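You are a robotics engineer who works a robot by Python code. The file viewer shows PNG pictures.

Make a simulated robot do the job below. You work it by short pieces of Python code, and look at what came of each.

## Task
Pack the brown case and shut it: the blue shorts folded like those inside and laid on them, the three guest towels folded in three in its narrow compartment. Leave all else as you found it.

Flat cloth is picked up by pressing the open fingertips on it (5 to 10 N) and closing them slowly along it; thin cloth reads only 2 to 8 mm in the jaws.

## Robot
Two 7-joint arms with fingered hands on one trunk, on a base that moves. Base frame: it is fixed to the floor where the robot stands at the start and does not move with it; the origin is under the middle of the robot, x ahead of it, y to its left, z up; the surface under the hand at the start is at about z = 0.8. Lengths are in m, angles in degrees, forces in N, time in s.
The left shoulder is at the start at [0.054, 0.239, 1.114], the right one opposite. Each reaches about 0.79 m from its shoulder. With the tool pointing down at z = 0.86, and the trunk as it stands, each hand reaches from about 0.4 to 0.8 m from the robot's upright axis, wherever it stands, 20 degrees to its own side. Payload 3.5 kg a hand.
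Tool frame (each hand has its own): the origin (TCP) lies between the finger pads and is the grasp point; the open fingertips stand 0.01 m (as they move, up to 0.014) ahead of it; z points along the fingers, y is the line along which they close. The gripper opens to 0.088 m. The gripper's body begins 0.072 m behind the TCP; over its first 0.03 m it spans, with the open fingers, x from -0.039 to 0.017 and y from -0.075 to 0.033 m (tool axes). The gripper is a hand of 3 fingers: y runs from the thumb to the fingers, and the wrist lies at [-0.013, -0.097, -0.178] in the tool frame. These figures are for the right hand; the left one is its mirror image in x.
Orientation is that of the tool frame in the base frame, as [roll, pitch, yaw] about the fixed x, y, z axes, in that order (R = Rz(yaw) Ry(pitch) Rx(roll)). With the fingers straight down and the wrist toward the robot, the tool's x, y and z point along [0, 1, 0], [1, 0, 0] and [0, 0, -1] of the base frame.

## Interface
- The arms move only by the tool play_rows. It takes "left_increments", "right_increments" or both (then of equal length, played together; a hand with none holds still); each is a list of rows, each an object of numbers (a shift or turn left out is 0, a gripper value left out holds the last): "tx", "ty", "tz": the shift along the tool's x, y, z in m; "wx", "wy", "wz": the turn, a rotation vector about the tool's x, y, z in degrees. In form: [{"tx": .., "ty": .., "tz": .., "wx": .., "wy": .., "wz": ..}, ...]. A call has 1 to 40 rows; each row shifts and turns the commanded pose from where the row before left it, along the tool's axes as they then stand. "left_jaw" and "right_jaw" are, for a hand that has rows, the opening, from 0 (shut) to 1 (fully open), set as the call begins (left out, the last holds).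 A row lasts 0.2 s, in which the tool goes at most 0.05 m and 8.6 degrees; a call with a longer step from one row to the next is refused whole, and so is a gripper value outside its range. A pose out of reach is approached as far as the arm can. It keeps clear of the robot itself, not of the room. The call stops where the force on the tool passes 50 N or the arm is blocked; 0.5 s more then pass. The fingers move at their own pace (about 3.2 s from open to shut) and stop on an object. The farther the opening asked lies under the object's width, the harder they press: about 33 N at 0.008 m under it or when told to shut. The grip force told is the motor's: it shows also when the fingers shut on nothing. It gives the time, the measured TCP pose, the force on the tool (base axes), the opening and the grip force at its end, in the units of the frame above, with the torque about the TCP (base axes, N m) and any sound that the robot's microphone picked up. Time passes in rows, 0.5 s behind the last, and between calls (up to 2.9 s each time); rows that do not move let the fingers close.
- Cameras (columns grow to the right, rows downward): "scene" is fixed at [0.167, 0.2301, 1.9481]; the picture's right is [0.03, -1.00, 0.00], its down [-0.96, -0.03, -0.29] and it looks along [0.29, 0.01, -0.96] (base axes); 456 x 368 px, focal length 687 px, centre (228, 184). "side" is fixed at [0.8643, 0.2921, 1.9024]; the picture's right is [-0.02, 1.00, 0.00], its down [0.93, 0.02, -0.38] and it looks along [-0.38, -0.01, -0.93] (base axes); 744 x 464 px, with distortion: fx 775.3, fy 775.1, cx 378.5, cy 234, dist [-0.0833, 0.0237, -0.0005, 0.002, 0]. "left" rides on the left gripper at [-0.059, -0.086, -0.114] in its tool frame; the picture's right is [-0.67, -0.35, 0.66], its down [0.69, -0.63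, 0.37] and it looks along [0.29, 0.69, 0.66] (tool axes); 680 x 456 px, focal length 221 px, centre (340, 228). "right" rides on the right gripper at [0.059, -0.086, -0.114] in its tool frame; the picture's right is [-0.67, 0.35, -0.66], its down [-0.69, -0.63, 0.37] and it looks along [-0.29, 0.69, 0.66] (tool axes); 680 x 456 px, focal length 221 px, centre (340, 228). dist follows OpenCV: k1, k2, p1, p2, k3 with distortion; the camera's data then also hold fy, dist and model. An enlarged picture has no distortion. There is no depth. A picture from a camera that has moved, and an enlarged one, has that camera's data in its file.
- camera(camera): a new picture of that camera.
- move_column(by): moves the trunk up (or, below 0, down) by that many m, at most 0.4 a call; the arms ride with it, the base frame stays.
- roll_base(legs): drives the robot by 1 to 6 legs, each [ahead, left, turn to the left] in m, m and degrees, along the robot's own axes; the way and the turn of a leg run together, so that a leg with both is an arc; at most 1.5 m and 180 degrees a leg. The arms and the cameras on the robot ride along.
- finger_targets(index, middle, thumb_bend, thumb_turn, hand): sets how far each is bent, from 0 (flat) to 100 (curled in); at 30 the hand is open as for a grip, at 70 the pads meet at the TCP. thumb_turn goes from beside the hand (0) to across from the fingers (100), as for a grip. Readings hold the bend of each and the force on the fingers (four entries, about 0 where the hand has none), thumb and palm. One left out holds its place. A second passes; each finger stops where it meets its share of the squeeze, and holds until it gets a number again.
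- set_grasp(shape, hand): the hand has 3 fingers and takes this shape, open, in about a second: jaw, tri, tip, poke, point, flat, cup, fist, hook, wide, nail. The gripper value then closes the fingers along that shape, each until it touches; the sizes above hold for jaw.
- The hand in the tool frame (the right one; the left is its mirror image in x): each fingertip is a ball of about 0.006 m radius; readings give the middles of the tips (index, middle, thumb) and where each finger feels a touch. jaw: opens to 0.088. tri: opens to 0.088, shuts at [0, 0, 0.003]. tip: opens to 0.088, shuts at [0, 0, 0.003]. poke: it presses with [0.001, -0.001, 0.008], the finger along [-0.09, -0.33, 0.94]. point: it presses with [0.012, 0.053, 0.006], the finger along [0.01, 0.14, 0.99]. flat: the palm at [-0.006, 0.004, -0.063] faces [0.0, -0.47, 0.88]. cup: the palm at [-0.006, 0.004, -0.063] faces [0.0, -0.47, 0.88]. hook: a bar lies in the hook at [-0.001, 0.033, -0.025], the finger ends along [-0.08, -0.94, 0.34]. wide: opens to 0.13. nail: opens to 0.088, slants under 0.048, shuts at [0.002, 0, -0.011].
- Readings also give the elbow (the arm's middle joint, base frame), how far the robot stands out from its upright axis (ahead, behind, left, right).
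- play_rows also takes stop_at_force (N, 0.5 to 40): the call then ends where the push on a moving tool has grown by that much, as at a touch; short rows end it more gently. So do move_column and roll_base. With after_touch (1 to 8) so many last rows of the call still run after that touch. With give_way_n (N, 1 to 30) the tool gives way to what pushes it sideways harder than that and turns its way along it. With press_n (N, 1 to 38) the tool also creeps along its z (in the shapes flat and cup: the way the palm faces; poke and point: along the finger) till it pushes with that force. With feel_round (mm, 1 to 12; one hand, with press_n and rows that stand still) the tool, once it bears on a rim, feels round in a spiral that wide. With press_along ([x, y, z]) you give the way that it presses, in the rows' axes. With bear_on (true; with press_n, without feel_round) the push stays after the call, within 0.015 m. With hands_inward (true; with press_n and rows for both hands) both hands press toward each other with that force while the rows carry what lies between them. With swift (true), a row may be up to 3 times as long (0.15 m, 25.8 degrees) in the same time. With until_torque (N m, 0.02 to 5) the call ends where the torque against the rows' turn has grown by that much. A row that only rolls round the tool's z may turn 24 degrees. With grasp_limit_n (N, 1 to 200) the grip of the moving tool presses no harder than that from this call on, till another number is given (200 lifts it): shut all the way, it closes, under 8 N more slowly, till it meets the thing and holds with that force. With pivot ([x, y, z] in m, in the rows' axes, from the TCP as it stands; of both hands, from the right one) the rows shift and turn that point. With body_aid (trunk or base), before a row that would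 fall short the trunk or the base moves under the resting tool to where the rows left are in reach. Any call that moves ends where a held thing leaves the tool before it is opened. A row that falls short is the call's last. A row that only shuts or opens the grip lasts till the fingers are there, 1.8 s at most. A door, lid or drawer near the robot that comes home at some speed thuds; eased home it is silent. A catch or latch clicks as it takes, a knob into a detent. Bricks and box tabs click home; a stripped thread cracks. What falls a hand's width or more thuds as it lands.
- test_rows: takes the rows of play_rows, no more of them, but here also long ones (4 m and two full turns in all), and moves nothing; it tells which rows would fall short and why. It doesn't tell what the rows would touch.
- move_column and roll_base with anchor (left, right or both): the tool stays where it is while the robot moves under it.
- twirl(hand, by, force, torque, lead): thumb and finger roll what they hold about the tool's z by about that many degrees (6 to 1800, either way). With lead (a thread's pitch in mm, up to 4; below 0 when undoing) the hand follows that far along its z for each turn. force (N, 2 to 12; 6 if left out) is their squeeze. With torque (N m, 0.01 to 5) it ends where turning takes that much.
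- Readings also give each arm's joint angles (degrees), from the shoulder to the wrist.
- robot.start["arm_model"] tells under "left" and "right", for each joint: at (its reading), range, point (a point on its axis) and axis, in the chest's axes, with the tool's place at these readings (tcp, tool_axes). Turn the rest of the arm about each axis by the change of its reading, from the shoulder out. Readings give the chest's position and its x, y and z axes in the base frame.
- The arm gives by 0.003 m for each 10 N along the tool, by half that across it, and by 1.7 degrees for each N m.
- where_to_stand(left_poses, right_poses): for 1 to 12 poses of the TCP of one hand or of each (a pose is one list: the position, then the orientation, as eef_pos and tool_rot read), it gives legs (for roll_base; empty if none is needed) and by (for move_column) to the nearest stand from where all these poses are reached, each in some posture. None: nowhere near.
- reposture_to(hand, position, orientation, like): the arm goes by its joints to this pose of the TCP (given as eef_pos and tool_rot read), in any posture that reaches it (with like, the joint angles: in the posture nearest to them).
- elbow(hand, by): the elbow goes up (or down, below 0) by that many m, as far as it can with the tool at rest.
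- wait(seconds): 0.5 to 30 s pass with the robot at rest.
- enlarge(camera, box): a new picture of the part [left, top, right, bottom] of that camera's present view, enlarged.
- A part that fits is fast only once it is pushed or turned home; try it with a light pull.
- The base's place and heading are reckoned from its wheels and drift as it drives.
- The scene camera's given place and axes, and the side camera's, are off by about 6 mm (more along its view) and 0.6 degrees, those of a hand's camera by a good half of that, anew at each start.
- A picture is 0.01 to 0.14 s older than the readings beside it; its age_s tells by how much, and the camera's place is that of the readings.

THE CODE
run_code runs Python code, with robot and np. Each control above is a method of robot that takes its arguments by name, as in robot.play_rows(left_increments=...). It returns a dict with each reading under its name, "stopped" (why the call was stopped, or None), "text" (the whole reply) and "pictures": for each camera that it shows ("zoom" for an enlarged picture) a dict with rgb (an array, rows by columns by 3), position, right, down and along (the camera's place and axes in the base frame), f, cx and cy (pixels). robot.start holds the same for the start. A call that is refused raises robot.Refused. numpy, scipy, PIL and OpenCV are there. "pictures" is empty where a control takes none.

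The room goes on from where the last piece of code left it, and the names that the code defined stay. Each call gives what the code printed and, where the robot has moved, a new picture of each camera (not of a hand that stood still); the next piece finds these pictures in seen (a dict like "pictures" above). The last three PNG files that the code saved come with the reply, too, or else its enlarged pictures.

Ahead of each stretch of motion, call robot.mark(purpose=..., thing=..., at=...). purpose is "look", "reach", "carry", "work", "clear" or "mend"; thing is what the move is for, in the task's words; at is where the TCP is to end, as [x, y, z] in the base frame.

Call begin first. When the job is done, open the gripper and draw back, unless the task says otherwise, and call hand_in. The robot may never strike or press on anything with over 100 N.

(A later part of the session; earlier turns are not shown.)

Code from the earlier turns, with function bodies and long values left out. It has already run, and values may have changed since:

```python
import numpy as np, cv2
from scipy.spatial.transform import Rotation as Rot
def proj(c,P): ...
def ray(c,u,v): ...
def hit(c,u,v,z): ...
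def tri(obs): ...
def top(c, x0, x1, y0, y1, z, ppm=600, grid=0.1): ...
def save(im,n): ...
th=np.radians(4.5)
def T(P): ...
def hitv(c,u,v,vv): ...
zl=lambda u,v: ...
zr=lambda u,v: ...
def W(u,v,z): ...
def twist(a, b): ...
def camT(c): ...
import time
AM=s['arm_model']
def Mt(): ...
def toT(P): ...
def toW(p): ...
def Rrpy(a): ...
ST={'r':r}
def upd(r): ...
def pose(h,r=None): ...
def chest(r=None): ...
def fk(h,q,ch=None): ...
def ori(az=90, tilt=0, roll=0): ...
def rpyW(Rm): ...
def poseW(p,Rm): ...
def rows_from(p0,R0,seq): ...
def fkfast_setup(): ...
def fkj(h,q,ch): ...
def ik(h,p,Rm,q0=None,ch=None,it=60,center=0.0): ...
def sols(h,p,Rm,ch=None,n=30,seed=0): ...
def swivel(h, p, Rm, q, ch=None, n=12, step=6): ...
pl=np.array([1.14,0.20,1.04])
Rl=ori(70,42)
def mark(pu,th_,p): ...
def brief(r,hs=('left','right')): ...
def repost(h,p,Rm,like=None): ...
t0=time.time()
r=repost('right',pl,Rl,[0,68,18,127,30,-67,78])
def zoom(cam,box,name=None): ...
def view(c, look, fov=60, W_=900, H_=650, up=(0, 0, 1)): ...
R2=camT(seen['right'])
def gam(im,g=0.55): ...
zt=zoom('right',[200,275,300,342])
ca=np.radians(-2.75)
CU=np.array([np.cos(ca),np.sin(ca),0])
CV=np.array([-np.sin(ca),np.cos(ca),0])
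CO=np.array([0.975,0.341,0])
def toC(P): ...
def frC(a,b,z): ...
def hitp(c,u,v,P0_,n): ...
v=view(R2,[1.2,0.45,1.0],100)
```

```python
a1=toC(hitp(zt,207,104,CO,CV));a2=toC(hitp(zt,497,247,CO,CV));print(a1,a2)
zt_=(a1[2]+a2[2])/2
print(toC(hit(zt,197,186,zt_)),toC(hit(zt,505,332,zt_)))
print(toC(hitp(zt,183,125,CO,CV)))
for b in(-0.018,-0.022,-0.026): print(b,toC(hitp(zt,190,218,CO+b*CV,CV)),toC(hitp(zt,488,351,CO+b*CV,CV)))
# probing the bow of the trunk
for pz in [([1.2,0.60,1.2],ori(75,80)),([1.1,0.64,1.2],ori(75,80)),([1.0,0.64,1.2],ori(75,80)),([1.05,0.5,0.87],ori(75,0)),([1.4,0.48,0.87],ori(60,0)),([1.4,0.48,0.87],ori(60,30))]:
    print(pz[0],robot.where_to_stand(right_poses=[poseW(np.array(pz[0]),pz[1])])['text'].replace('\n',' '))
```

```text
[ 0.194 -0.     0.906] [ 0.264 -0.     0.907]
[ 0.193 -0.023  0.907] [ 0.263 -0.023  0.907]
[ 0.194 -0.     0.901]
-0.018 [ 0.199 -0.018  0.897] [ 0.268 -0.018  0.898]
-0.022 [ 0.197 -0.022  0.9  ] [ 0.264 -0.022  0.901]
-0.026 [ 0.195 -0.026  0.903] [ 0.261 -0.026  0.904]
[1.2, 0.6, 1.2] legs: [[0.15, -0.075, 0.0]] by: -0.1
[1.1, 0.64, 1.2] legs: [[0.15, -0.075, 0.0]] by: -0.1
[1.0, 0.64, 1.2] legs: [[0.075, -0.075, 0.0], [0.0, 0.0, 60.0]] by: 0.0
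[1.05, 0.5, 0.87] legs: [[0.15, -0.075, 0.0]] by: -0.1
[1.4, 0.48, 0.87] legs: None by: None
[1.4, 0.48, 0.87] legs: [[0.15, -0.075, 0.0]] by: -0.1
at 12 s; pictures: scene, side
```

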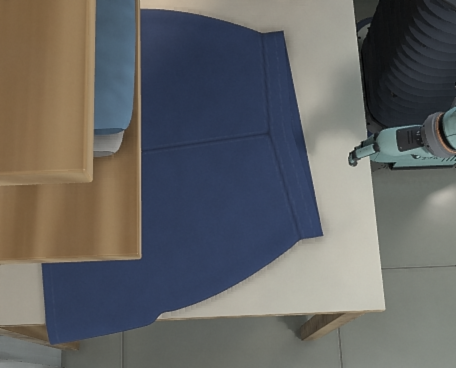

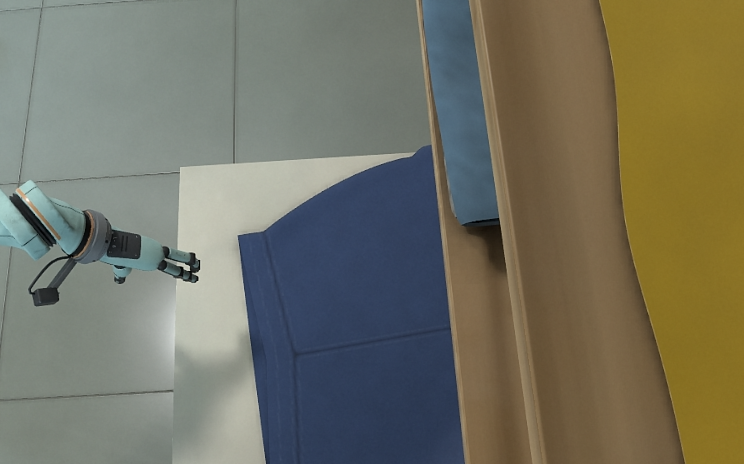

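```python
from scipy.spatial.transform import Slerp
from scipy.interpolate import PchipInterpolator
def spath(p0,R0,wps,step=0.035,astep=6.5,n=None,ease=True):
    # smooth path through waypoints [(p,R)]; returns list of (p,R)
    Ps=[np.array(p0,float)]+[np.array(w[0],float) for w in wps];Rs=[R0]
    for w in wps: Rs.append(w[1] if w[1] is not None else Rs[-1])
    d=[max(np.linalg.norm(Ps[i+1]-Ps[i])/step,np.degrees(Rot.from_matrix(Rs[i+1]@Rs[i].T).magnitude())/astep,1e-3) for i in range(len(wps))]
    tt=np.concatenate([[0],np.cumsum(d)])
    f=PchipInterpolator(tt,np.array(Ps));sl=Slerp(tt,Rot.from_matrix(np.array(Rs)))
    N=n or int(np.ceil(tt[-1]*(1.15 if ease else 1)))
    while True:
        x=np.arange(1,N+1)/N
        if ease and N>3: x=x-0.35*np.sin(2*np.pi*x)/(2*np.pi)
        x=np.clip(x*tt[-1],0,tt[-1])
        seq=list(zip(f(x),sl(x).as_matrix()))
        rows=rows_from(Ps[0],R0,seq)
        ok=all(np.linalg.norm([q['tx'],q['ty'],q['tz']])<0.0495 and np.linalg.norm([q['wx'],q['wy'],q['wz']])<8.5 for q in rows)
        if ok or n: return seq
        N+=1
def mkrows(left=None,right=None,step=0.035,astep=6.5,n=None,ease=True):
    w={'left':left,'right':right};seqs={}
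    for h in w:
        if w[h] is not None: seqs[h]=spath(*pose(h),w[h],step,astep,n,ease)
    N=max(len(v) for v in seqs.values())
    for h in seqs:
        if len(seqs[h])!=N: seqs[h]=spath(*pose(h),w[h],step,astep,N,ease)
    return {h+'_increments':rows_from(*pose(h),seqs[h]) for h in seqs}
def test(kw):
    t=robot.test_rows(**kw)['text']
    print('TEST',len(list(kw.values())[0]),'rows:',' | '.join(l for l in t.split('\n') if 'fingertips at' not in l))
    return 'fall short' not in t
def play(kw,show=True,**o):
    r=upd(robot.play_rows(**kw,**o))
    if show: brief(r,[k.split('_')[0] for k in kw])
    return r
def go(left=None,right=None,step=0.035,astep=6.5,n=None,ease=True,force=False,show=True,**o):
    kw=mkrows(left,right,step,astep,n,ease)
    t=robot.test_rows(**kw)['text']
    if 'would fall short' in t and not force:
        raise RuntimeError(t)
    return play(kw,show,**o)
kw=mkrows(left=[([0.42,0.22,1.09],ori(55,0))]);test(kw)
```

```text
TEST 12 rows: every row is in reach
at 12 s; pictures: scene, side
```

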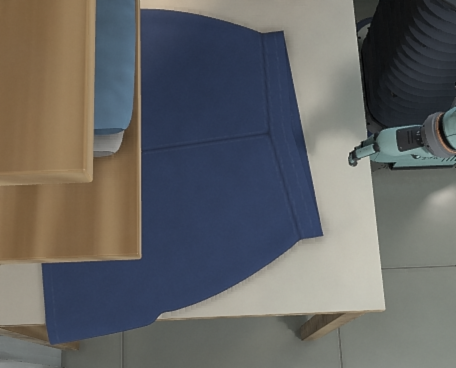

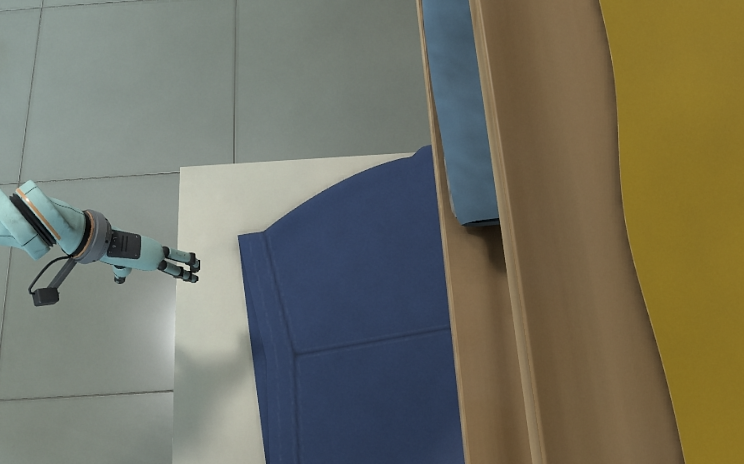

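```python
mark('reach','blue shorts',[0.42,0.22,1.09])
r=play(kw)
mark('reach','brown case',[1.14,0.20,0.96])
r=upd(robot.move_column(by=-0.08));brief(r);print(chest(),r['trunk travel left (down, up)'],r['stands out'])
```

```text
t 14.9 stopped: None | base [ 0.676 -0.311] 91.1
  left [0.421 0.22  1.09 ] z [ 0.  0. -1.] y [0.57 0.82 0.  ] F [ 1.1  1.5 -0.1] gap 0.0878 grip 0.0 q [-34. 139.  51.  94. 146. -53.   4.] elb [ 0.239 -0.118  1.292]
  > left joints allow a turn about the tool's z of: [30.0, -70.0]
t 16.5 stopped: None | base [ 0.676 -0.311] 91.1
  left [0.42  0.219 1.012] z [ 0.    0.01 -1.  ] y [0.57 0.82 0.01] F [1.9 1.5 2.3] gap 0.0878 grip 0.0 q [-12. 132.  41. 103. 144. -55.  11.] elb [ 0.222 -0.112  1.2  ]
  right [1.14  0.199 0.962] z [ 0.23  0.63 -0.74] y [0.26 0.7  0.67] F [-0.5  1.6  0.1] gap 0.088 grip 0.1 q [ -0.  64.  37. 135.  45. -75.  71.] elb [ 1.194 -0.217  0.895]
(array([ 0.676, -0.248,  1.025]), array([[-0.018, -1.   , -0.005],
       [ 0.953, -0.019,  0.303],
       [-0.303,  0.   ,  0.953]])) [-0.113, 0.341] [0.6, 0.26, 0.53, 0.59]
at 16 s; pictures: scene, right, left, side
```

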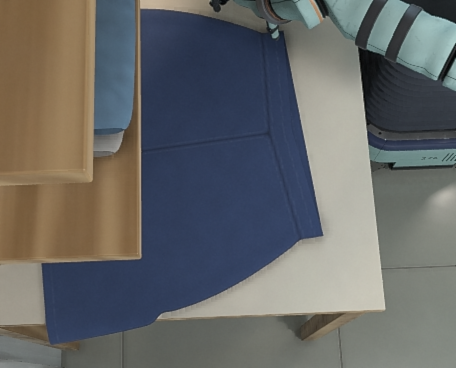

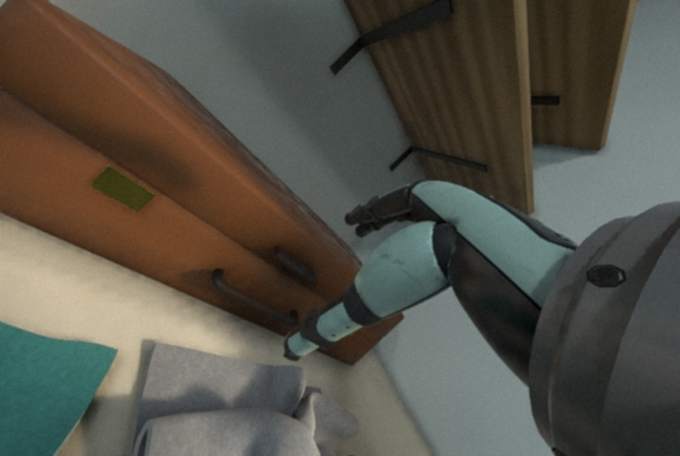

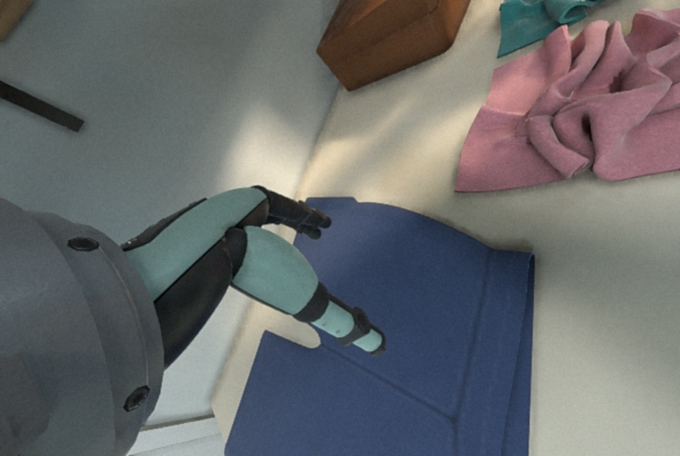

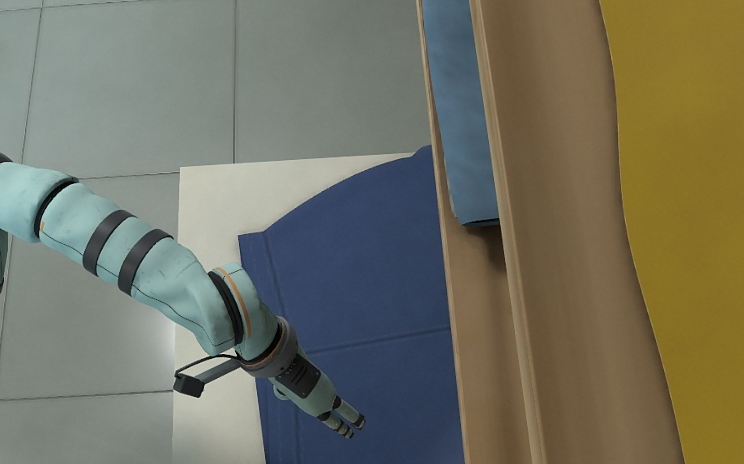

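```python
R3=camT(seen['right']);L3=camT(seen['left'])
zl3=zoom('left',[300,0,480,120],'a.png')
print('bottom corners from left',toC(hit(L3,349,91,0.8)),toC(hit(L3,452,48,0.8)))
print('right cam',toC(hit(R3,0,212,0.8)),toC(hit(R3,351,365,0.8)))
print('plate',[ (toC(p),e) for p,e in [tri([(R2,41,230),(R3,108,166)]),tri([(R2,97,252),(R3,154,197)]),tri([(R2,168,320),(R3,216,273)])]])
def chest_at(u,v,hd,d):
    pt=np.radians(10.5-89*d);h=np.radians(hd);f=np.array([np.cos(h),np.sin(h),0]);l=np.array([-np.sin(h),np.cos(h),0]);k=np.array([0,0,1.])
    X=f*np.cos(pt)-k*np.sin(pt);Z=f*np.sin(pt)+k*np.cos(pt)
    return np.array([u,v,0.81+d])-0.03*f+0.31*Z+0.002*l,np.stack([X,l,Z],1)
HB,HZ=0.32,0.88
def lidframe(phi):
    c,s_=np.cos(np.radians(phi)),np.sin(np.radians(phi));k=np.array([0,0,1.])
    return frC(0,HB,HZ),np.stack([CU,CV*c-k*s_,CV*s_+k*c],1)
def lidpose(phi,al,be,pit=0,a=0.222,b=-0.012,n=0.0215):
    o,M=lidframe(phi);al,be=np.radians(al),np.radians(be)
    y=np.array([np.sin(al),0,np.cos(al)]);z=np.cos(be)*np.array([0,1.,0])+np.sin(be)*np.array([np.cos(al),0,-np.sin(al)])
    Rl=Rot.from_euler('x',-pit,degrees=True).as_matrix()@np.stack([np.cross(y,z),y,z],1)
    Rm=M@Rl
    return o+M@np.array([a,b-HB,n])-Rm@np.array([-0.001,0,0.003]),Rm
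def sched(phi):
    return (np.interp(phi,[0,20,50,75,95],[40,35,5,-22,-28]),np.interp(phi,[0,20,50,75,95],[40,40,50,68,76]),np.interp(phi,[0,20,40],[14,0,0]))
for stand in [(0.676,-0.311,91,-0.08),(0.76,-0.235,91,-0.08),(0.76,-0.235,91,-0.14),(0.76,-0.235,110,-0.08),(0.76,-0.235,110,-0.14)]:
    ch=chest_at(*stand);q=np.array(ST['r']['right_joint angles']);print(stand)
    for phi in (0,10,20,30,40,50,60,70,80,88,95):
        p,Rm=lidpose(phi,*sched(phi));q,e,ea,pts=ik('right',p,Rm,q,ch,center=0.2)
        if phi in(0,20,40,60,70,80,95):print('  ',phi,p,np.round(q),round(e,3),round(ea,1),'elb',pts[3],'wr',pts[5])
```

```text
bottom corners from left [-0.038  0.333  0.8  ] [-0.043  0.007  0.8  ]
right cam [0.007 0.001 0.8  ] [0.501 0.    0.8  ]
plate [(array([ 0.033, -0.007,  0.883]), array([0.001, 0.001])), (array([0.07 , 0.005, 0.877]), array([0.001, 0.001])), (array([ 0.161, -0.012,  0.847]), array([0., 0.]))]
(0.676, -0.311, 91, -0.08)
   0 [1.194 0.317 0.904] [ 35.  39.   9. 104. -11. -85.  99.] 0.0 0.0 elb [ 1.085 -0.069  0.799] wr [1.045 0.182 0.932]
   20 [1.195 0.345 1.016] [ 53.  38.  16. 100.  -5. -87.  72.] 0.0 0.0 elb [1.06  0.008 0.842] wr [1.047 0.209 1.047]
   40 [1.198 0.409 1.111] [ 75.  47.   4.  76.   2. -83.  42.] 0.0 0.0 elb [1.063 0.067 0.951] wr [1.05  0.276 1.148]
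   60 [1.202 0.502 1.179] [115.  45. -25.  11.  -1. -42.   8.] 0.002 0.2 elb [0.986 0.095 1.128] wr [1.063 0.358 1.215]
   70 [1.205 0.556 1.199] [119.  45. -23.   4.   1. -31. -19.] 0.049 3.0 elb [0.98  0.09  1.147] wr [1.072 0.351 1.223]
   80 [1.207 0.612 1.211] [119.  45. -24.   4.  11. -29. -40.] 0.101 6.4 elb [0.979 0.089 1.148] wr [1.071 0.35  1.225]
   95 [1.212 0.699 1.209] [117.  43. -72.   4.  50. -26. -42.] 0.179 13.6 elb [0.965 0.104 1.114] wr [1.056 0.367 1.185]
(0.76, -0.235, 91, -0.08)
   0 [1.194 0.317 0.904] [  28.   32.    3.  126.  -11. -104.  101.] 0.0 0.0 elb [ 1.143 -0.03   0.765] wr [1.045 0.182 0.932]
   20 [1.195 0.345 1.016] [  49.   25.   14.  123.   -8. -104.   68.] 0.0 0.0 elb [1.091 0.072 0.798] wr [1.047 0.209 1.047]
   40 [1.198 0.409 1.111] [  70.   32.   12.  103.   -2. -103.   35.] 0.0 0.0 elb [1.091 0.148 0.894] wr [1.05  0.276 1.148]
   60 [1.202 0.502 1.179] [ 89.  42.  -1.  72.   6. -87.   8.] 0.0 0.0 elb [1.101 0.174 0.999] wr [1.063 0.359 1.216]
   70 [1.205 0.556 1.199] [100.  45. -11.  51.  10. -71.  -8.] 0.0 0.0 elb [1.093 0.178 1.057] wr [1.076 0.403 1.235]
   80 [1.207 0.612 1.211] [115.  43. -24.  21.  14. -50. -26.] 0.019 1.5 elb [1.057 0.175 1.126] wr [1.089 0.433 1.248]
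   95 [1.212 0.699 1.209] [116.  45. -45.  21.  33. -49. -36.] 0.099 8.8 elb [1.061 0.174 1.126] wr [1.086 0.439 1.235]
(0.76, -0.235, 91, -0.14)
   0 [1.194 0.317 0.904] [  38.   41.    8.  135.    7. -121.  101.] 0.0 0.0 elb [1.171 0.028 0.725] wr [1.045 0.182 0.932]
   20 [1.195 0.345 1.016] [  65.   31.   17.  127.    3. -118.   64.] 0.0 0.0 elb [1.096 0.143 0.772] wr [1.047 0.209 1.047]
   40 [1.198 0.409 1.111] [  86.   36.   13.  103.    4. -111.   31.] 0.0 0.0 elb [1.086 0.197 0.874] wr [1.05  0.276 1.148]
   60 [1.202 0.502 1.179] [104.  45.  -1.  70.  10. -93.   4.] 0.0 0.0 elb [1.094 0.205 0.975] wr [1.063 0.359 1.216]
   70 [1.205 0.556 1.199] [115.  47. -11.  47.  13. -75. -14.] 0.0 0.0 elb [1.083 0.2   1.032] wr [1.076 0.403 1.235]
   80 [1.207 0.612 1.211] [129.  45. -23.  19.  16. -55. -32.] 0.024 2.0 elb [1.052 0.187 1.092] wr [1.089 0.429 1.244]
   95 [1.212 0.699 1.209] [129.  46. -38.  19.  31. -54. -43.] 0.102 9.4 elb [1.055 0.189 1.087] wr [1.087 0.438 1.227]
(0.76, -0.235, 110, -0.08)
   0 [1.194 0.317 0.904] [  5.  27.  35. 137.  -8. -95.  93.] 0.0 0.0 elb [ 1.103 -0.035  0.753] wr [1.045 0.182 0.932]
   20 [1.195 0.345 1.016] [  31.   34.   44.  135.    4. -105.   62.] 0.0 0.0 elb [1.071 0.1   0.782] wr [1.047 0.209 1.047]
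   40 [1.198 0.409 1.111] [  50.   49.   37.  116.   11. -109.   31.] 0.0 0.0 elb [1.082 0.186 0.877] wr [1.05  0.276 1.148]
   60 [1.202 0.502 1.179] [ 64.  66.  20.  88.  20. -96.   7.] 0.0 0.0 elb [1.106 0.209 0.975] wr [1.063 0.359 1.216]
   70 [1.205 0.556 1.199] [ 74.  72.   5.  72.  25. -82.  -8.] 0.0 0.0 elb [1.108 0.212 1.023] wr [1.076 0.403 1.235]
   80 [1.207 0.612 1.211] [ 94.  71. -10.  46.  25. -66. -28.] 0.0 0.0 elb [1.072 0.229 1.078] wr [1.089 0.454 1.256]
   95 [1.212 0.699 1.209] [111.  65. -18.  19.  22. -52. -53.] 0.055 5.0 elb [1.025 0.234 1.132] wr [1.088 0.485 1.257]
(0.76, -0.235, 110, -0.14)
   0 [1.194 0.317 0.904] [ -25.   69.   49.  142.   40. -130.  147.] 0.0 0.0 elb [ 1.242 -0.023  0.892] wr [1.045 0.183 0.932]
   20 [1.195 0.345 1.016] [  14.   67.   52.  134.   46. -135.  103.] 0.0 0.0 elb [1.2   0.088 0.836] wr [1.047 0.209 1.047]
   40 [1.198 0.409 1.111] [  20.   91.   46.  110.   54. -123.   73.] 0.0 0.0 elb [1.202 0.122 0.959] wr [1.05  0.276 1.148]
   60 [1.202 0.502 1.179] [ 14. 119.  32.  78.  61. -84.  38.] 0.0 0.0 elb [1.158 0.121 1.087] wr [1.063 0.359 1.216]
   70 [1.205 0.556 1.199] [ -2. 131.  33.  57.  69. -60.  14.] 0.0 0.0 elb [1.11  0.141 1.123] wr [1.076 0.403 1.236]
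   80 [1.207 0.612 1.211] [-39. 145.  89.  15.  67. -49. -32.] 0.009 1.3 elb [1.028 0.204 1.101] wr [1.088 0.444 1.247]
   95 [1.212 0.699 1.209] [-44. 145.  90.  15.  74. -43. -48.] 0.078 9.6 elb [1.029 0.213 1.086] wr [1.091 0.462 1.214]
at 16 s; pictures: a.png
```

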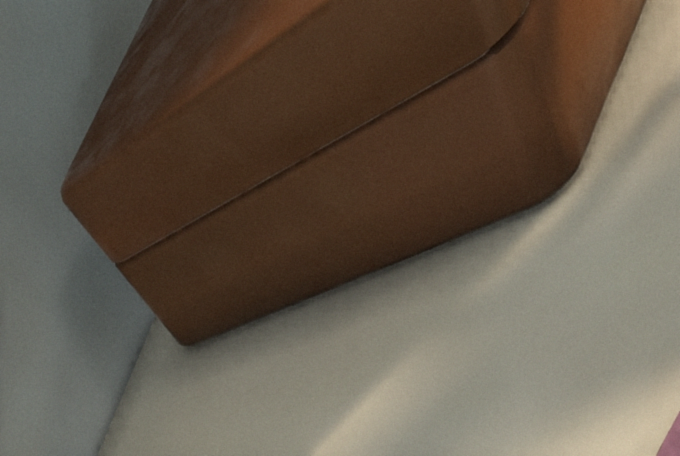

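```python
print([toC(hitp(zl3,*px,frC(-0.044,0,0),CU)) for px in [(117,263),(62,195),(187,345),(487,55),(560,190)]])
def ik_el(h,p,Rm,q,ch,zel):
    q,e,ea,pts=ik(h,p,Rm,q,ch)
    for i in range(25):
        if abs(pts[3][2]-zel)<0.006 or e>0.002:break
        a,b,pts,J=fkj(h,q,ch);nv=np.linalg.svd(J)[2][-1]
        dz=(fkj(h,q+nv*1.0,ch)[2][3][2]-pts[3][2])
        st=np.clip((zel-pts[3][2])/dz,-8,8)
        q2,e2,ea2,pts2=ik(h,p,Rm,q+nv*st,ch)
        if e2>0.002 or ea2>0.5:break
        q,e,ea,pts=q2,e2,ea2,pts2
    return q,e,ea,pts
def sched(phi):
    return (np.interp(phi,[0,20,50,70,82],[40,35,8,-15,-25]),np.interp(phi,[0,20,50,70,82],[40,40,45,52,58]),np.interp(phi,[0,20,40],[14,0,0]))
for stand in [(0.755,-0.225,100,-0.08),(0.755,-0.225,100,-0.04)]:
    ch=chest_at(*stand);q=np.array(ST['r']['right_joint angles']);print(stand)
    for phi in (0,10,20,30,40,50,60,70,76,80,84,88):
        p,Rm=lidpose(phi,*sched(phi));q,e,ea,pts=ik_el('right',p,Rm,q,ch,np.interp(phi,[0,60,80],[0.97,1.05,1.12]))
        print('  ',phi,p,np.round(q),round(e,3),round(ea,1),'elb',pts[3],'wr',pts[5])
```

```text
[array([-0.044,  0.328,  0.886]), array([-0.044,  0.327,  0.945]), array([-0.044,  0.325,  0.802]), array([-0.044,  0.024,  0.881]), array([-0.044,  0.015,  0.799])]
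(0.755, -0.225, 100, -0.08)
   0 [1.194 0.317 0.904] [   6.   83.   -3.  133.   42. -140.  170.] 0.0 0.0 elb [ 1.262 -0.002  0.97 ] wr [1.045 0.182 0.932]
   10 [1.194 0.326 0.961] [   7.   86.    8.  134.   48. -139.  157.] 0.0 0.0 elb [1.263 0.003 0.986] wr [1.046 0.191 0.991]
   20 [1.195 0.345 1.016] [  14.   88.   13.  130.   53. -136.  143.] 0.0 0.0 elb [1.259 0.02  1.002] wr [1.047 0.209 1.047]
   30 [1.196 0.373 1.066] [  31.   88.    8.  122.   53. -129.  116.] 0.0 0.0 elb [1.247 0.05  1.013] wr [1.049 0.238 1.103]
   40 [1.198 0.409 1.111] [  50.   87.   -2.  112.   51. -120.   89.] 0.0 0.0 elb [1.23  0.085 1.023] wr [1.055 0.272 1.155]
   50 [1.2   0.453 1.149] [  68.   83.  -12.   98.   48. -110.   62.] 0.0 0.0 elb [1.204 0.123 1.036] wr [1.064 0.311 1.202]
   60 [1.202 0.502 1.179] [ 82.  76. -18.  82.  43. -97.  33.] 0.0 0.0 elb [1.171 0.158 1.05 ] wr [1.076 0.354 1.237]
   70 [1.205 0.556 1.2  ] [ 97.  71. -27.  61.  44. -82.   5.] 0.0 0.0 elb [1.134 0.183 1.084] wr [1.094 0.4   1.269]
   76 [1.206 0.59  1.208] [107.  61. -19.  40.  34. -73. -17.] 0.0 0.0 elb [1.082 0.206 1.108] wr [1.102 0.433 1.284]
   80 [1.207 0.612 1.211] [122.  54. -28.  11.  33. -56. -34.] 0.004 0.5 elb [1.035 0.201 1.167] wr [1.107 0.451 1.289]
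   84 [1.209 0.635 1.213] [126.  53. -34.   4.  37. -53. -40.] 0.028 2.9 elb [1.021 0.198 1.18 ] wr [1.103 0.451 1.288]
   88 [1.21  0.659 1.213] [126.  52. -37.   4.  39. -54. -40.] 0.053 5.6 elb [1.018 0.2   1.178] wr [1.098 0.454 1.287]
(0.755, -0.225, 100, -0.04)
   0 [1.194 0.317 0.904] [  10.   75.  -15.  126.   28. -134.  164.] 0.0 0.0 elb [ 1.252 -0.013  0.97 ] wr [1.045 0.182 0.932]
   10 [1.194 0.326 0.961] [  12.   76.   -5.  129.   34. -134.  152.] 0.0 0.0 elb [ 1.254 -0.007  0.984] wr [1.046 0.191 0.991]
   20 [1.195 0.345 1.016] [  18.   78.    1.  127.   39. -132.  138.] 0.0 0.0 elb [1.251 0.013 0.997] wr [1.047 0.209 1.047]
   30 [1.196 0.373 1.066] [  30.   78.    0.  121.   41. -126.  113.] 0.0 0.0 elb [1.24  0.044 1.01 ] wr [1.049 0.238 1.103]
   40 [1.198 0.409 1.111] [  44.   77.   -3.  111.   40. -118.   86.] 0.0 0.0 elb [1.222 0.079 1.024] wr [1.055 0.272 1.155]
   50 [1.2   0.453 1.149] [  58.   73.   -7.   98.   37. -107.   59.] 0.0 0.0 elb [1.196 0.116 1.037] wr [1.064 0.311 1.202]
   60 [1.202 0.502 1.179] [ 71.  67.  -9.  83.  33. -95.  30.] 0.0 0.0 elb [1.16  0.152 1.051] wr [1.076 0.354 1.237]
   70 [1.205 0.556 1.2  ] [ 85.  63. -14.  62.  34. -80.   3.] 0.0 0.0 elb [1.125 0.178 1.088] wr [1.094 0.4   1.269]
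   76 [1.206 0.59  1.208] [ 95.  49.   9.  42.  12. -70. -26.] 0.0 0.0 elb [1.057 0.207 1.112] wr [1.102 0.433 1.284]
   80 [1.207 0.612 1.211] [113.  50.  -2.  11.  10. -51. -35.] 0.002 0.2 elb [1.038 0.193 1.191] wr [1.107 0.453 1.291]
   84 [1.209 0.635 1.213] [116.  50.  -6.   4.  12. -48. -40.] 0.027 2.0 elb [1.033 0.188 1.206] wr [1.11  0.452 1.289]
   88 [1.21  0.659 1.213] [116.  50.  -8.   4.  15. -50. -41.] 0.053 4.2 elb [1.032 0.189 1.205] wr [1.108 0.453 1.289]
at 16 s; pictures: none, as the robot has not moved
```

```python
HB,HZ=0.328,0.882
def tooloff(h,c,u,v,xx,r=None):
    p,Rm=pose(h,r);P=hitp(c,u,v,p+Rm[:,0]*xx,Rm[:,0]);return Rm.T@(P-p)
print('thumb',[tooloff('right',R3,*px,0) for px in [(292,352),(315,328),(358,302),(400,262)]])
print('index',[tooloff('right',R3,*px,0.007) for px in [(351,219),(385,206),(420,197)]])
def sched(phi):
    return (np.interp(phi,[0,20,50,70,80],[33,30,5,-15,-22]),np.interp(phi,[0,20,50,70,80],[42,42,54,66,72]),np.interp(phi,[0,20,40],[16,4,0]))
for stand in [(0.755,-0.225,100,-0.08),(0.755,-0.225,108,-0.05)]:
    ch=chest_at(*stand);q=np.array(ST['r']['right_joint angles']);print(stand)
    for phi in (0,10,20,30,40,50,60,70,76,80,84):
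        p,Rm=lidpose(phi,*sched(phi));q,e,ea,pts=ik_el('right',p,Rm,q,ch,np.interp(phi,[0,60,80],[0.95,1.03,1.1]))
        print('  ',phi,p,np.round(q),round(e,3),round(ea,1),'elb',pts[3],'wr',pts[5],'cam',p+Rm@[0.059,-0.086,-0.114])
```

```text
thumb [array([-0.   , -0.056, -0.001]), array([-0.   , -0.044, -0.013]), array([-0.   , -0.033, -0.039]), array([ 0.   , -0.015, -0.058])]
index [array([ 0.007,  0.045, -0.005]), array([ 0.007,  0.035, -0.042]), array([ 0.007,  0.022, -0.069])]
(0.755, -0.225, 100, -0.08)
   0 [1.194 0.317 0.905] [   7.   80.   -4.  133.   34. -139.  158.] 0.0 0.0 elb [ 1.259 -0.004  0.95 ] wr [1.043 0.183 0.923] cam [1.044 0.279 0.911]
   10 [1.194 0.326 0.964] [   9.   81.    8.  134.   42. -138.  144.] 0.0 0.0 elb [1.26  0.005 0.965] wr [1.044 0.193 0.988] cam [1.045 0.287 0.97 ]
   20 [1.195 0.345 1.02 ] [  19.   83.   12.  130.   49. -136.  130.] 0.0 0.0 elb [1.254 0.028 0.978] wr [1.045 0.212 1.051] cam [1.046 0.305 1.026]
   30 [1.196 0.374 1.072] [  36.   83.    5.  121.   48. -132.  105.] 0.0 0.0 elb [1.238 0.066 0.99 ] wr [1.043 0.244 1.104] cam [1.048 0.332 1.062]
   40 [1.198 0.411 1.118] [  53.   81.   -4.  111.   43. -123.   80.] 0.0 0.0 elb [1.218 0.104 1.005] wr [1.044 0.282 1.148] cam [1.053 0.361 1.094]
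   50 [1.2   0.456 1.157] [  69.   76.  -11.   97.   36. -112.   53.] 0.0 0.0 elb [1.188 0.142 1.017] wr [1.049 0.324 1.191] cam [1.063 0.393 1.124]
   60 [1.202 0.506 1.188] [ 81.  70. -15.  82.  28. -97.  25.] 0.0 0.0 elb [1.153 0.175 1.03 ] wr [1.057 0.368 1.219] cam [1.078 0.425 1.144]
   70 [1.205 0.561 1.209] [ 94.  68. -27.  63.  28. -79.   4.] 0.0 0.0 elb [1.127 0.19  1.068] wr [1.071 0.413 1.242] cam [1.098 0.46  1.162]
   76 [1.207 0.596 1.217] [102.  62. -26.  46.  24. -67. -13.] 0.0 0.0 elb [1.089 0.207 1.09 ] wr [1.078 0.443 1.254] cam [1.109 0.485 1.172]
   80 [1.208 0.619 1.22 ] [110.  47.  11.  27. -10. -53. -38.] 0.0 0.0 elb [1.029 0.223 1.113] wr [1.083 0.464 1.26 ] cam [1.117 0.502 1.178]
   84 [1.209 0.643 1.222] [122.  49.  15.   5. -25. -43. -39.] 0.024 1.2 elb [1.028 0.204 1.165] wr [1.091 0.468 1.259] cam [1.118 0.523 1.188]
(0.755, -0.225, 108, -0.05)
   0 [1.194 0.317 0.905] [ -13.   68.    9.  130.   18. -128.  150.] 0.0 0.0 elb [ 1.239 -0.025  0.95 ] wr [1.043 0.183 0.923] cam [1.044 0.279 0.911]
   10 [1.194 0.326 0.964] [ -12.   70.   21.  133.   27. -128.  137.] 0.0 0.0 elb [ 1.241 -0.014  0.963] wr [1.044 0.192 0.988] cam [1.045 0.287 0.97 ]
   20 [1.195 0.345 1.02 ] [  -5.   74.   28.  131.   37. -128.  124.] 0.0 0.0 elb [1.239 0.013 0.977] wr [1.045 0.212 1.051] cam [1.046 0.305 1.026]
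   30 [1.196 0.374 1.072] [   8.   78.   27.  124.   40. -126.  102.] 0.0 0.0 elb [1.228 0.054 0.993] wr [1.043 0.244 1.104] cam [1.048 0.332 1.062]
   40 [1.198 0.411 1.118] [  24.   79.   20.  114.   37. -119.   78.] 0.0 0.0 elb [1.209 0.095 1.005] wr [1.044 0.282 1.148] cam [1.053 0.361 1.094]
   50 [1.2   0.456 1.157] [  42.   78.   10.  102.   33. -109.   52.] 0.0 0.0 elb [1.183 0.136 1.019] wr [1.049 0.324 1.191] cam [1.063 0.393 1.124]
   60 [1.202 0.506 1.188] [ 58.  74.   3.  87.  26. -96.  24.] 0.0 0.0 elb [1.149 0.173 1.03 ] wr [1.057 0.368 1.219] cam [1.078 0.425 1.144]
   70 [1.205 0.561 1.209] [ 72.  75.  -9.  71.  26. -80.   3.] 0.0 0.0 elb [1.127 0.193 1.065] wr [1.071 0.413 1.242] cam [1.098 0.46  1.162]
   76 [1.207 0.596 1.217] [ 83.  72. -17.  57.  26. -70. -10.] 0.0 0.0 elb [1.103 0.209 1.089] wr [1.078 0.443 1.254] cam [1.109 0.485 1.172]
   80 [1.208 0.619 1.22 ] [ 90.  67. -16.  45.  21. -62. -23.] 0.0 0.0 elb [1.074 0.223 1.104] wr [1.083 0.464 1.26 ] cam [1.117 0.502 1.178]
   84 [1.209 0.643 1.222] [112.  60. -26.  11.  16. -45. -34.] 0.002 0.3 elb [1.014 0.227 1.174] wr [1.084 0.488 1.272] cam [1.118 0.523 1.188]
at 16 s; pictures: none, as the robot has not moved
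```

```python
def simpath(h,seq,q,ch,center=0.0):
    out=[]
    for p,Rm in seq:
        q,e,ea,pts=ik(h,p,Rm,q,ch,center=center);out.append((q,e,ea,pts))
    return out
ch0=chest_at(0.676,-0.311,91.1,0)
q=np.array([-33.2, 64.1, 48.2, 134.7, 94.7, -80.8, 40.8]);p0,R0_,_,_=fkj('left',q,ch0)
seq=spath(p0,R0_,[([0.42,0.22,1.09],ori(55,0))])
for c in (0,0.03,0.1): o=simpath('left',seq,q,ch0,c)[-1];print(c,np.round(o[0]),o[3][3])
q=np.array([-23.,94,29,126,28,-61,106])
for c in (0,0.03,0.1):
    qq=q
    for d in np.linspace(0,-0.08,9): qq,e,ea,pts=ik('right',np.array([1.14,0.2,1.04+d]),ori(70,42),qq,chest_at(0.676,-0.311,91.1,d),center=c)
    print(c,np.round(qq),pts[3])
pg,Rg=lidpose(0,*sched(0));pre=pg-0.045*Rg[:,2]*np.array([1,1,0.3])
print(pre)
for c in (0,0.03,0.1):
    o=simpath('right',spath(*pose('right'),[(pre,Rg)]),np.array(ST['r']['right_joint angles']),chest(),c)[-1];print(c,np.round(o[0]),o[3][3])
kw=mkrows(right=[(pre,Rg)]);test(kw)
```

```text
0 [-29. 142.  43.  93. 152. -49.  -1.] [ 0.251 -0.118  1.306]
0.03 [-33. 140.  49.  93. 148. -52.   3.] [ 0.243 -0.116  1.296]
0.1 [-39. 138.  56.  93. 144. -54.   7.] [ 0.235 -0.113  1.284]
0 [-28.  84.  46. 133.  33. -63.  96.] [ 1.215 -0.241  1.018]
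0.03 [-15.  77.  40. 133.  38. -67.  86.] [ 1.212 -0.236  0.97 ]
0.1 [ -4.  67.  36. 134.  42. -72.  74.] [ 1.199 -0.222  0.913]
[1.167 0.291 0.913]
0 [ 32.  44.   2. 112.  -9. -95. 101.] [ 1.108 -0.086  0.807]
0.03 [ 32.  39.   5. 112. -13. -91.  95.] [ 1.09  -0.084  0.793]
0.1 [ 33.  31.  11. 112. -19. -84.  86.] [ 1.055 -0.079  0.771]
TEST 7 rows: every row is in reach
at 16 s; pictures: scene, side
```

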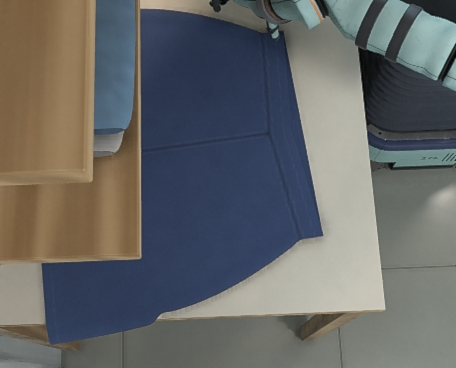

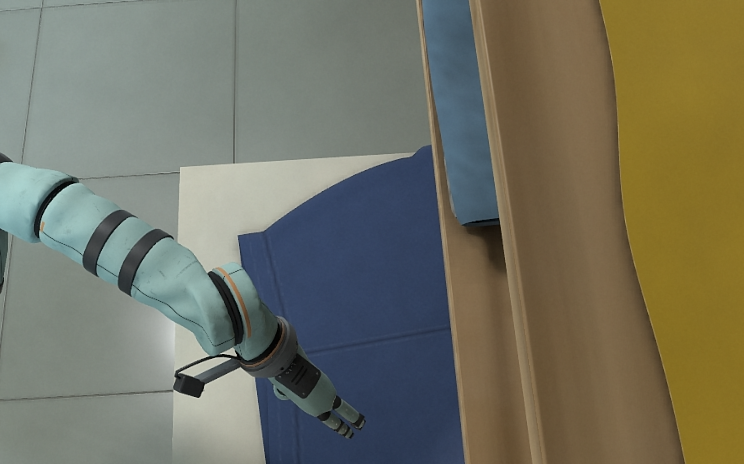

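```python
pre=pg-0.045*Rg[:,2]*np.array([1,1,0.0])+[0,0,0.02]
for zel in (1.05,1.1,1.15):
  for c in (0.02,0.06):
    q,e,ea,pts=ik_el('right',*pose('right'),np.array(ST['r']['right_joint angles']),chest(),zel)
    o=simpath('right',spath(*pose('right'),[(pre,Rg)]),q,chest(),c)[-1];s1=(np.round(o[0]),o[3][3])
    q=o[0]
    for t in np.linspace(0,1,10):
        ch=chest_at(0.676+0.079*t,-0.311+0.081*t,91.1+14*t,-0.08);q,e,ea,pts=ik('right',pre,Rg,q,ch,center=c)
    s2=(np.round(q),round(e,3),pts[3])
    o=simpath('right',spath(pre,Rg,[(pg,Rg)])+[lidpose(f,*sched(f)) for f in range(0,82,4)],q,ch,c)
    print(zel,c,s1,s2,'\n   min elbow',min(x[3][3][2] for x in o).round(3),'maxerr',max(x[1] for x in o).round(3),np.round(o[-1][0]),o[-1][3][3],np.round(o[2][0]))
```

```text
1.05 0.02 (array([ -64.,  131.,   59.,  106.,   48., -112.,  170.]), array([ 1.151, -0.049,  1.108])) (array([  -8.,   76.,   12.,  142.,   41., -150.,  161.]), np.float64(0.0), array([ 1.25 , -0.01 ,  0.947])) 
   min elbow 0.943 maxerr 0.021 [-56. 145.  90.  31.  55. -47.  -9.] [1.076 0.171 1.143] [  -9.   75.   11.  134.   28. -134.  153.]
1.05 0.06 (array([  34.,   63.,  -12.,  113.,   10., -110.,  123.]), array([ 1.164, -0.082,  0.882])) (array([  -1.,   57.,   15.,  142.,   15., -131.,  128.]), np.float64(0.001), array([ 1.215, -0.03 ,  0.856])) 
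   min elbow 0.804 maxerr 0.0 [105.  65. -25.  35.  23. -60. -25.] [1.061 0.222 1.106] [   1.   48.   19.  134.   -0. -111.  113.]
1.1 0.02 (array([ -64.,  131.,   59.,  106.,   48., -112.,  170.]), array([ 1.151, -0.049,  1.108])) (array([  -8.,   76.,   12.,  142.,   41., -150.,  161.]), np.float64(0.0), array([ 1.25 , -0.01 ,  0.947])) 
   min elbow 0.943 maxerr 0.021 [-56. 145.  90.  31.  55. -47.  -9.] [1.076 0.171 1.143] [  -9.   75.   11.  134.   28. -134.  153.]
1.1 0.06 (array([ -64.,  131.,   59.,  106.,   48., -112.,  170.]), array([ 1.151, -0.049,  1.108])) (array([  -3.,   63.,   14.,  142.,   22., -137.,  138.]), np.float64(0.0), array([ 1.23 , -0.025,  0.884])) 
   min elbow 0.818 maxerr 0.0 [106.  65. -27.  35.  24. -60. -24.] [1.063 0.221 1.108] [  -1.   53.   17.  134.    4. -115.  120.]
1.15 0.02 (array([ -64.,  131.,   59.,  106.,   48., -112.,  170.]), array([ 1.151, -0.049,  1.108])) (array([  -8.,   76.,   12.,  142.,   41., -150.,  161.]), np.float64(0.0), array([ 1.25 , -0.01 ,  0.947])) 
   min elbow 0.943 maxerr 0.021 [-56. 145.  90.  31.  55. -47.  -9.] [1.076 0.171 1.143] [  -9.   75.   11.  134.   28. -134.  153.]
1.15 0.06 (array([ -64.,  131.,   59.,  106.,   48., -112.,  170.]), array([ 1.151, -0.049,  1.108])) (array([  -3.,   63.,   14.,  142.,   22., -137.,  138.]), np.float64(0.0), array([ 1.23 , -0.025,  0.884])) 
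   min elbow 0.818 maxerr 0.0 [106.  65. -27.  35.  24. -60. -24.] [1.063 0.221 1.108] [  -1.   53.   17.  134.    4. -115.  120.]
at 16 s; pictures: none, as the robot has not moved
```

```python
def sched(phi):
    return (np.interp(phi,[0,20,50,70,80],[33,30,5,-15,-22]),np.interp(phi,[0,20,50,70,80],[38,40,54,66,72]),np.interp(phi,[0,20,40],[17,4,0]))
pg,Rg=lidpose(0,*sched(0));pre=pg-0.05*Rg[:,2]*np.array([1,1,0.0])+[0,0,0.015]
print(pg,Rg,pg+Rg@[-0.013,-0.097,-0.178])
mark('reach','brown case',pre)
r=upd(robot.elbow(hand='right',by=0.16));brief(r,['right'])
o=simpath('right',spath(*pose('right'),[(pre,Rg)]),np.array(ST['r']['right_joint angles']),chest(),0.06)[-1];print(np.round(o[0]),o[3][3])
assert o[3][3][2]>0.87
r=go(right=[(pre,Rg)],right_jaw=0.33)
print(r['right_fingertips'])
```

```text
[1.194 0.317 0.905] [[-0.626  0.556  0.547]
 [ 0.745  0.219  0.63 ]
 [ 0.23   0.802 -0.551]] [1.051 0.174 0.923]
t 17.8 stopped: None | base [ 0.676 -0.311] 91.1
  right [1.14 0.2  0.96] z [ 0.22  0.63 -0.75] y [0.26 0.7  0.67] F [0.3 1.9 0.3] gap 0.088 grip 0.0 q [-41.  88.  54. 132.  30. -61. 104.] elb [ 1.215 -0.243  1.054]
[  30.   65.  -10.  115.    9. -106.  124.] [ 1.172 -0.098  0.886]
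t 19.8 stopped: stopped in row 3 (right hand): the arm was blocked; the commanded pose is now the measured one | base [ 0.676 -0.311] 91.1
  right [1.143 0.215 0.955] z [ 0.29  0.64 -0.71] y [0.32 0.63 0.7 ] F [0.1 0.3 2.6] gap 0.0397 grip 3.2 q [  8.  58.  29. 133.  35. -80.  73.] elb [ 1.177 -0.191  0.863]
  > right joints allow a turn about the tool's z of: [200.0, -50.0]
  > the right forearm leant on something, up to 42 N
  > stops so far: 1
  > stopped in row 3 (right hand): the arm was blocked; the commanded pose is now the measured one
[[0.0054, 0.0265, 0.0042], [-0.0086, 0.0253, 0.0025], [0.0003, -0.0261, 0.0033]]
at 20 s; pictures: scene, right, side
```

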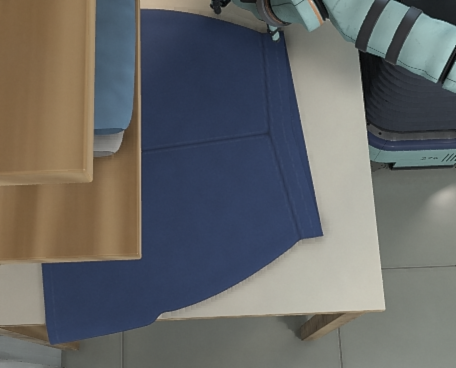

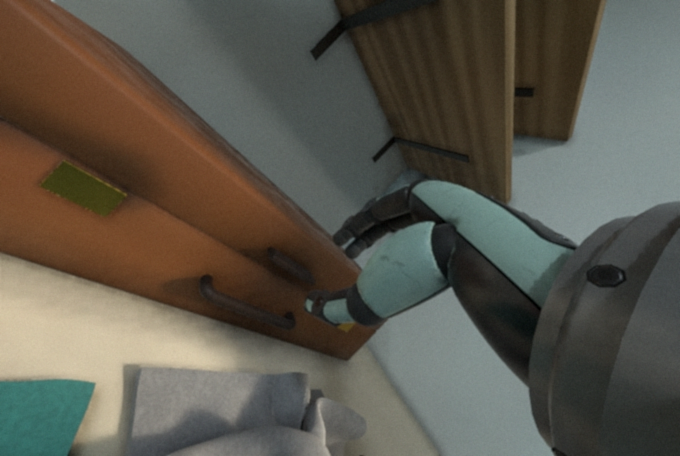

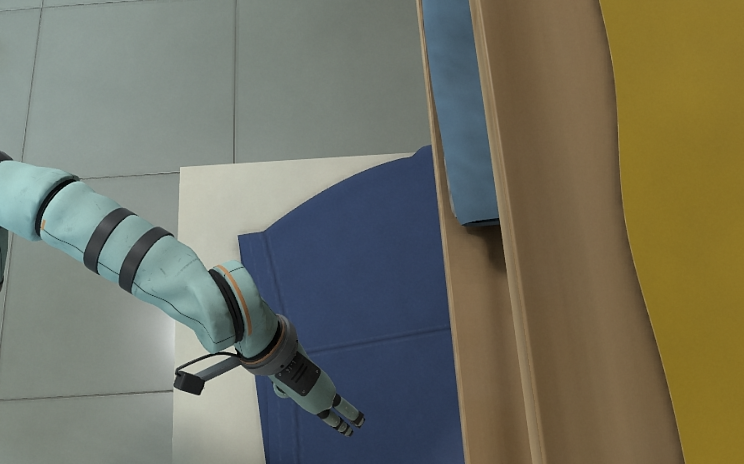

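```python
print(r['right_joint angles'],chest())
t=robot.test_rows(right_increments=[{'tz':-0.01}]);print({k:v for k,v in t.items() if k!='pictures'})
data=[('left',[-33.13,64.13,48.04,134.82,94.51,-80.78,40.92]),('right',[129.68,33.11,-81.99,127.96,-132.11,107.81,-90.78]),('left',[-34,139,51,94,146,-53,4]),('left',[-12,132,41,103,144,-55,11]),('right',[-23,94,29,126,28,-61,106]),('right',[0,64,37,135,45,-75,71]),('right',[-41,88,54,132,30,-61,104]),('right',r['right_joint angles'])]
for h,q in data:
    q=np.array(q,float);a,b,pts,J=fkj(h,q,chest());nv=np.linalg.svd(J)[2][-1]
    if fkj(h,q+nv,chest())[2][3][2]<pts[3][2]: nv=-nv
    rg=AM[h]['rg'];x=(q-rg.mean(1))/((rg[:,1]-rg[:,0])/2);hw=(rg[:,1]-rg[:,0])/2
    print(h,np.round(q),'nv',nv.round(2),'lin',round(x@nv,2),'lin/hw',round(100*(x/hw)@nv,2),'cub',round((x**3)@nv,2),'x',x.round(2))
```

```text
[8.0, 58.3, 29.2, 133.4, 35.3, -80.1, 73.4] (array([ 0.674, -0.249,  1.025]), array([[-0.017, -1.   , -0.008],
       [ 0.953, -0.019,  0.302],
       [-0.302, -0.002,  0.953]]))
{'stopped': None, 'text': 'every row is in reach\nright fingertips at the last pose, as now bent (base frame): [[1.433, 0.279, 0.976], [1.446, 0.274, 0.975], [1.426, 0.249, 0.945]]', 'every row is in reach': '', 'right fingertips at the last pose, as now bent (base frame)': [[1.433, 0.279, 0.976], [1.446, 0.274, 0.975], [1.426, 0.249, 0.945]]}
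left [-33.  64.  48. 135.  95. -81.  41.] nv [-0.57  0.38  0.12 -0.03 -0.15  0.7  -0.06] lin -0.01 lin/hw 0.08 cub 0.09 x [-0.72  0.03  0.33  0.87  0.58 -0.49  0.24]
right [ 130.   33.  -82.  128. -132.  108.  -91.] nv [ 0.41  0.06 -0.36  0.    0.46 -0.61  0.36] lin -0.5 lin/hw -0.23 cub -0.29 x [ 0.66 -0.34 -0.56  0.77 -0.81  0.66 -0.53]
left [-34. 139.  51.  94. 146. -53.   4.] nv [ 0.46  0.17 -0.66  0.02  0.39  0.26 -0.34] lin -0.15 lin/hw -0.09 cub 0.19 x [-0.73  0.91  0.35  0.3   0.89 -0.32  0.02]
left [-12. 132.  41. 103. 144. -55.  11.] nv [ 0.49  0.2  -0.67  0.03  0.32  0.26 -0.32] lin -0.11 lin/hw -0.04 cub 0.22 x [-0.54  0.82  0.28  0.42  0.88 -0.34  0.06]
right [-23.  94.  29. 126.  28. -61. 106.] nv [-0.66  0.35  0.41 -0.04 -0.18  0.1   0.48] lin 0.83 lin/hw 0.65 cub 0.28 x [-0.64  0.38  0.2   0.75  0.17 -0.37  0.62]
right [  0.  64.  37. 135.  45. -75.  71.] nv [-0.52  0.51  0.06 -0.03 -0.2   0.34  0.56] lin 0.25 lin/hw 0.19 cub 0.03 x [-0.44  0.02  0.25  0.87  0.27 -0.46  0.41]
right [-41.  88.  54. 132.  30. -61. 104.] nv [-0.72  0.2   0.48 -0.03 -0.21  0.1   0.41] lin 0.95 lin/hw 0.73 cub 0.45 x [-0.79  0.31  0.37  0.83  0.18 -0.37  0.6 ]
right [  8.  58.  29. 133.  35. -80.  73.] nv [-0.4   0.59 -0.07 -0.02 -0.1   0.19  0.67] lin 0.26 lin/hw 0.15 cub 0.03 x [-0.37 -0.04  0.2   0.85  0.22 -0.49  0.43]
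at 20 s; pictures: scene, right, side
```

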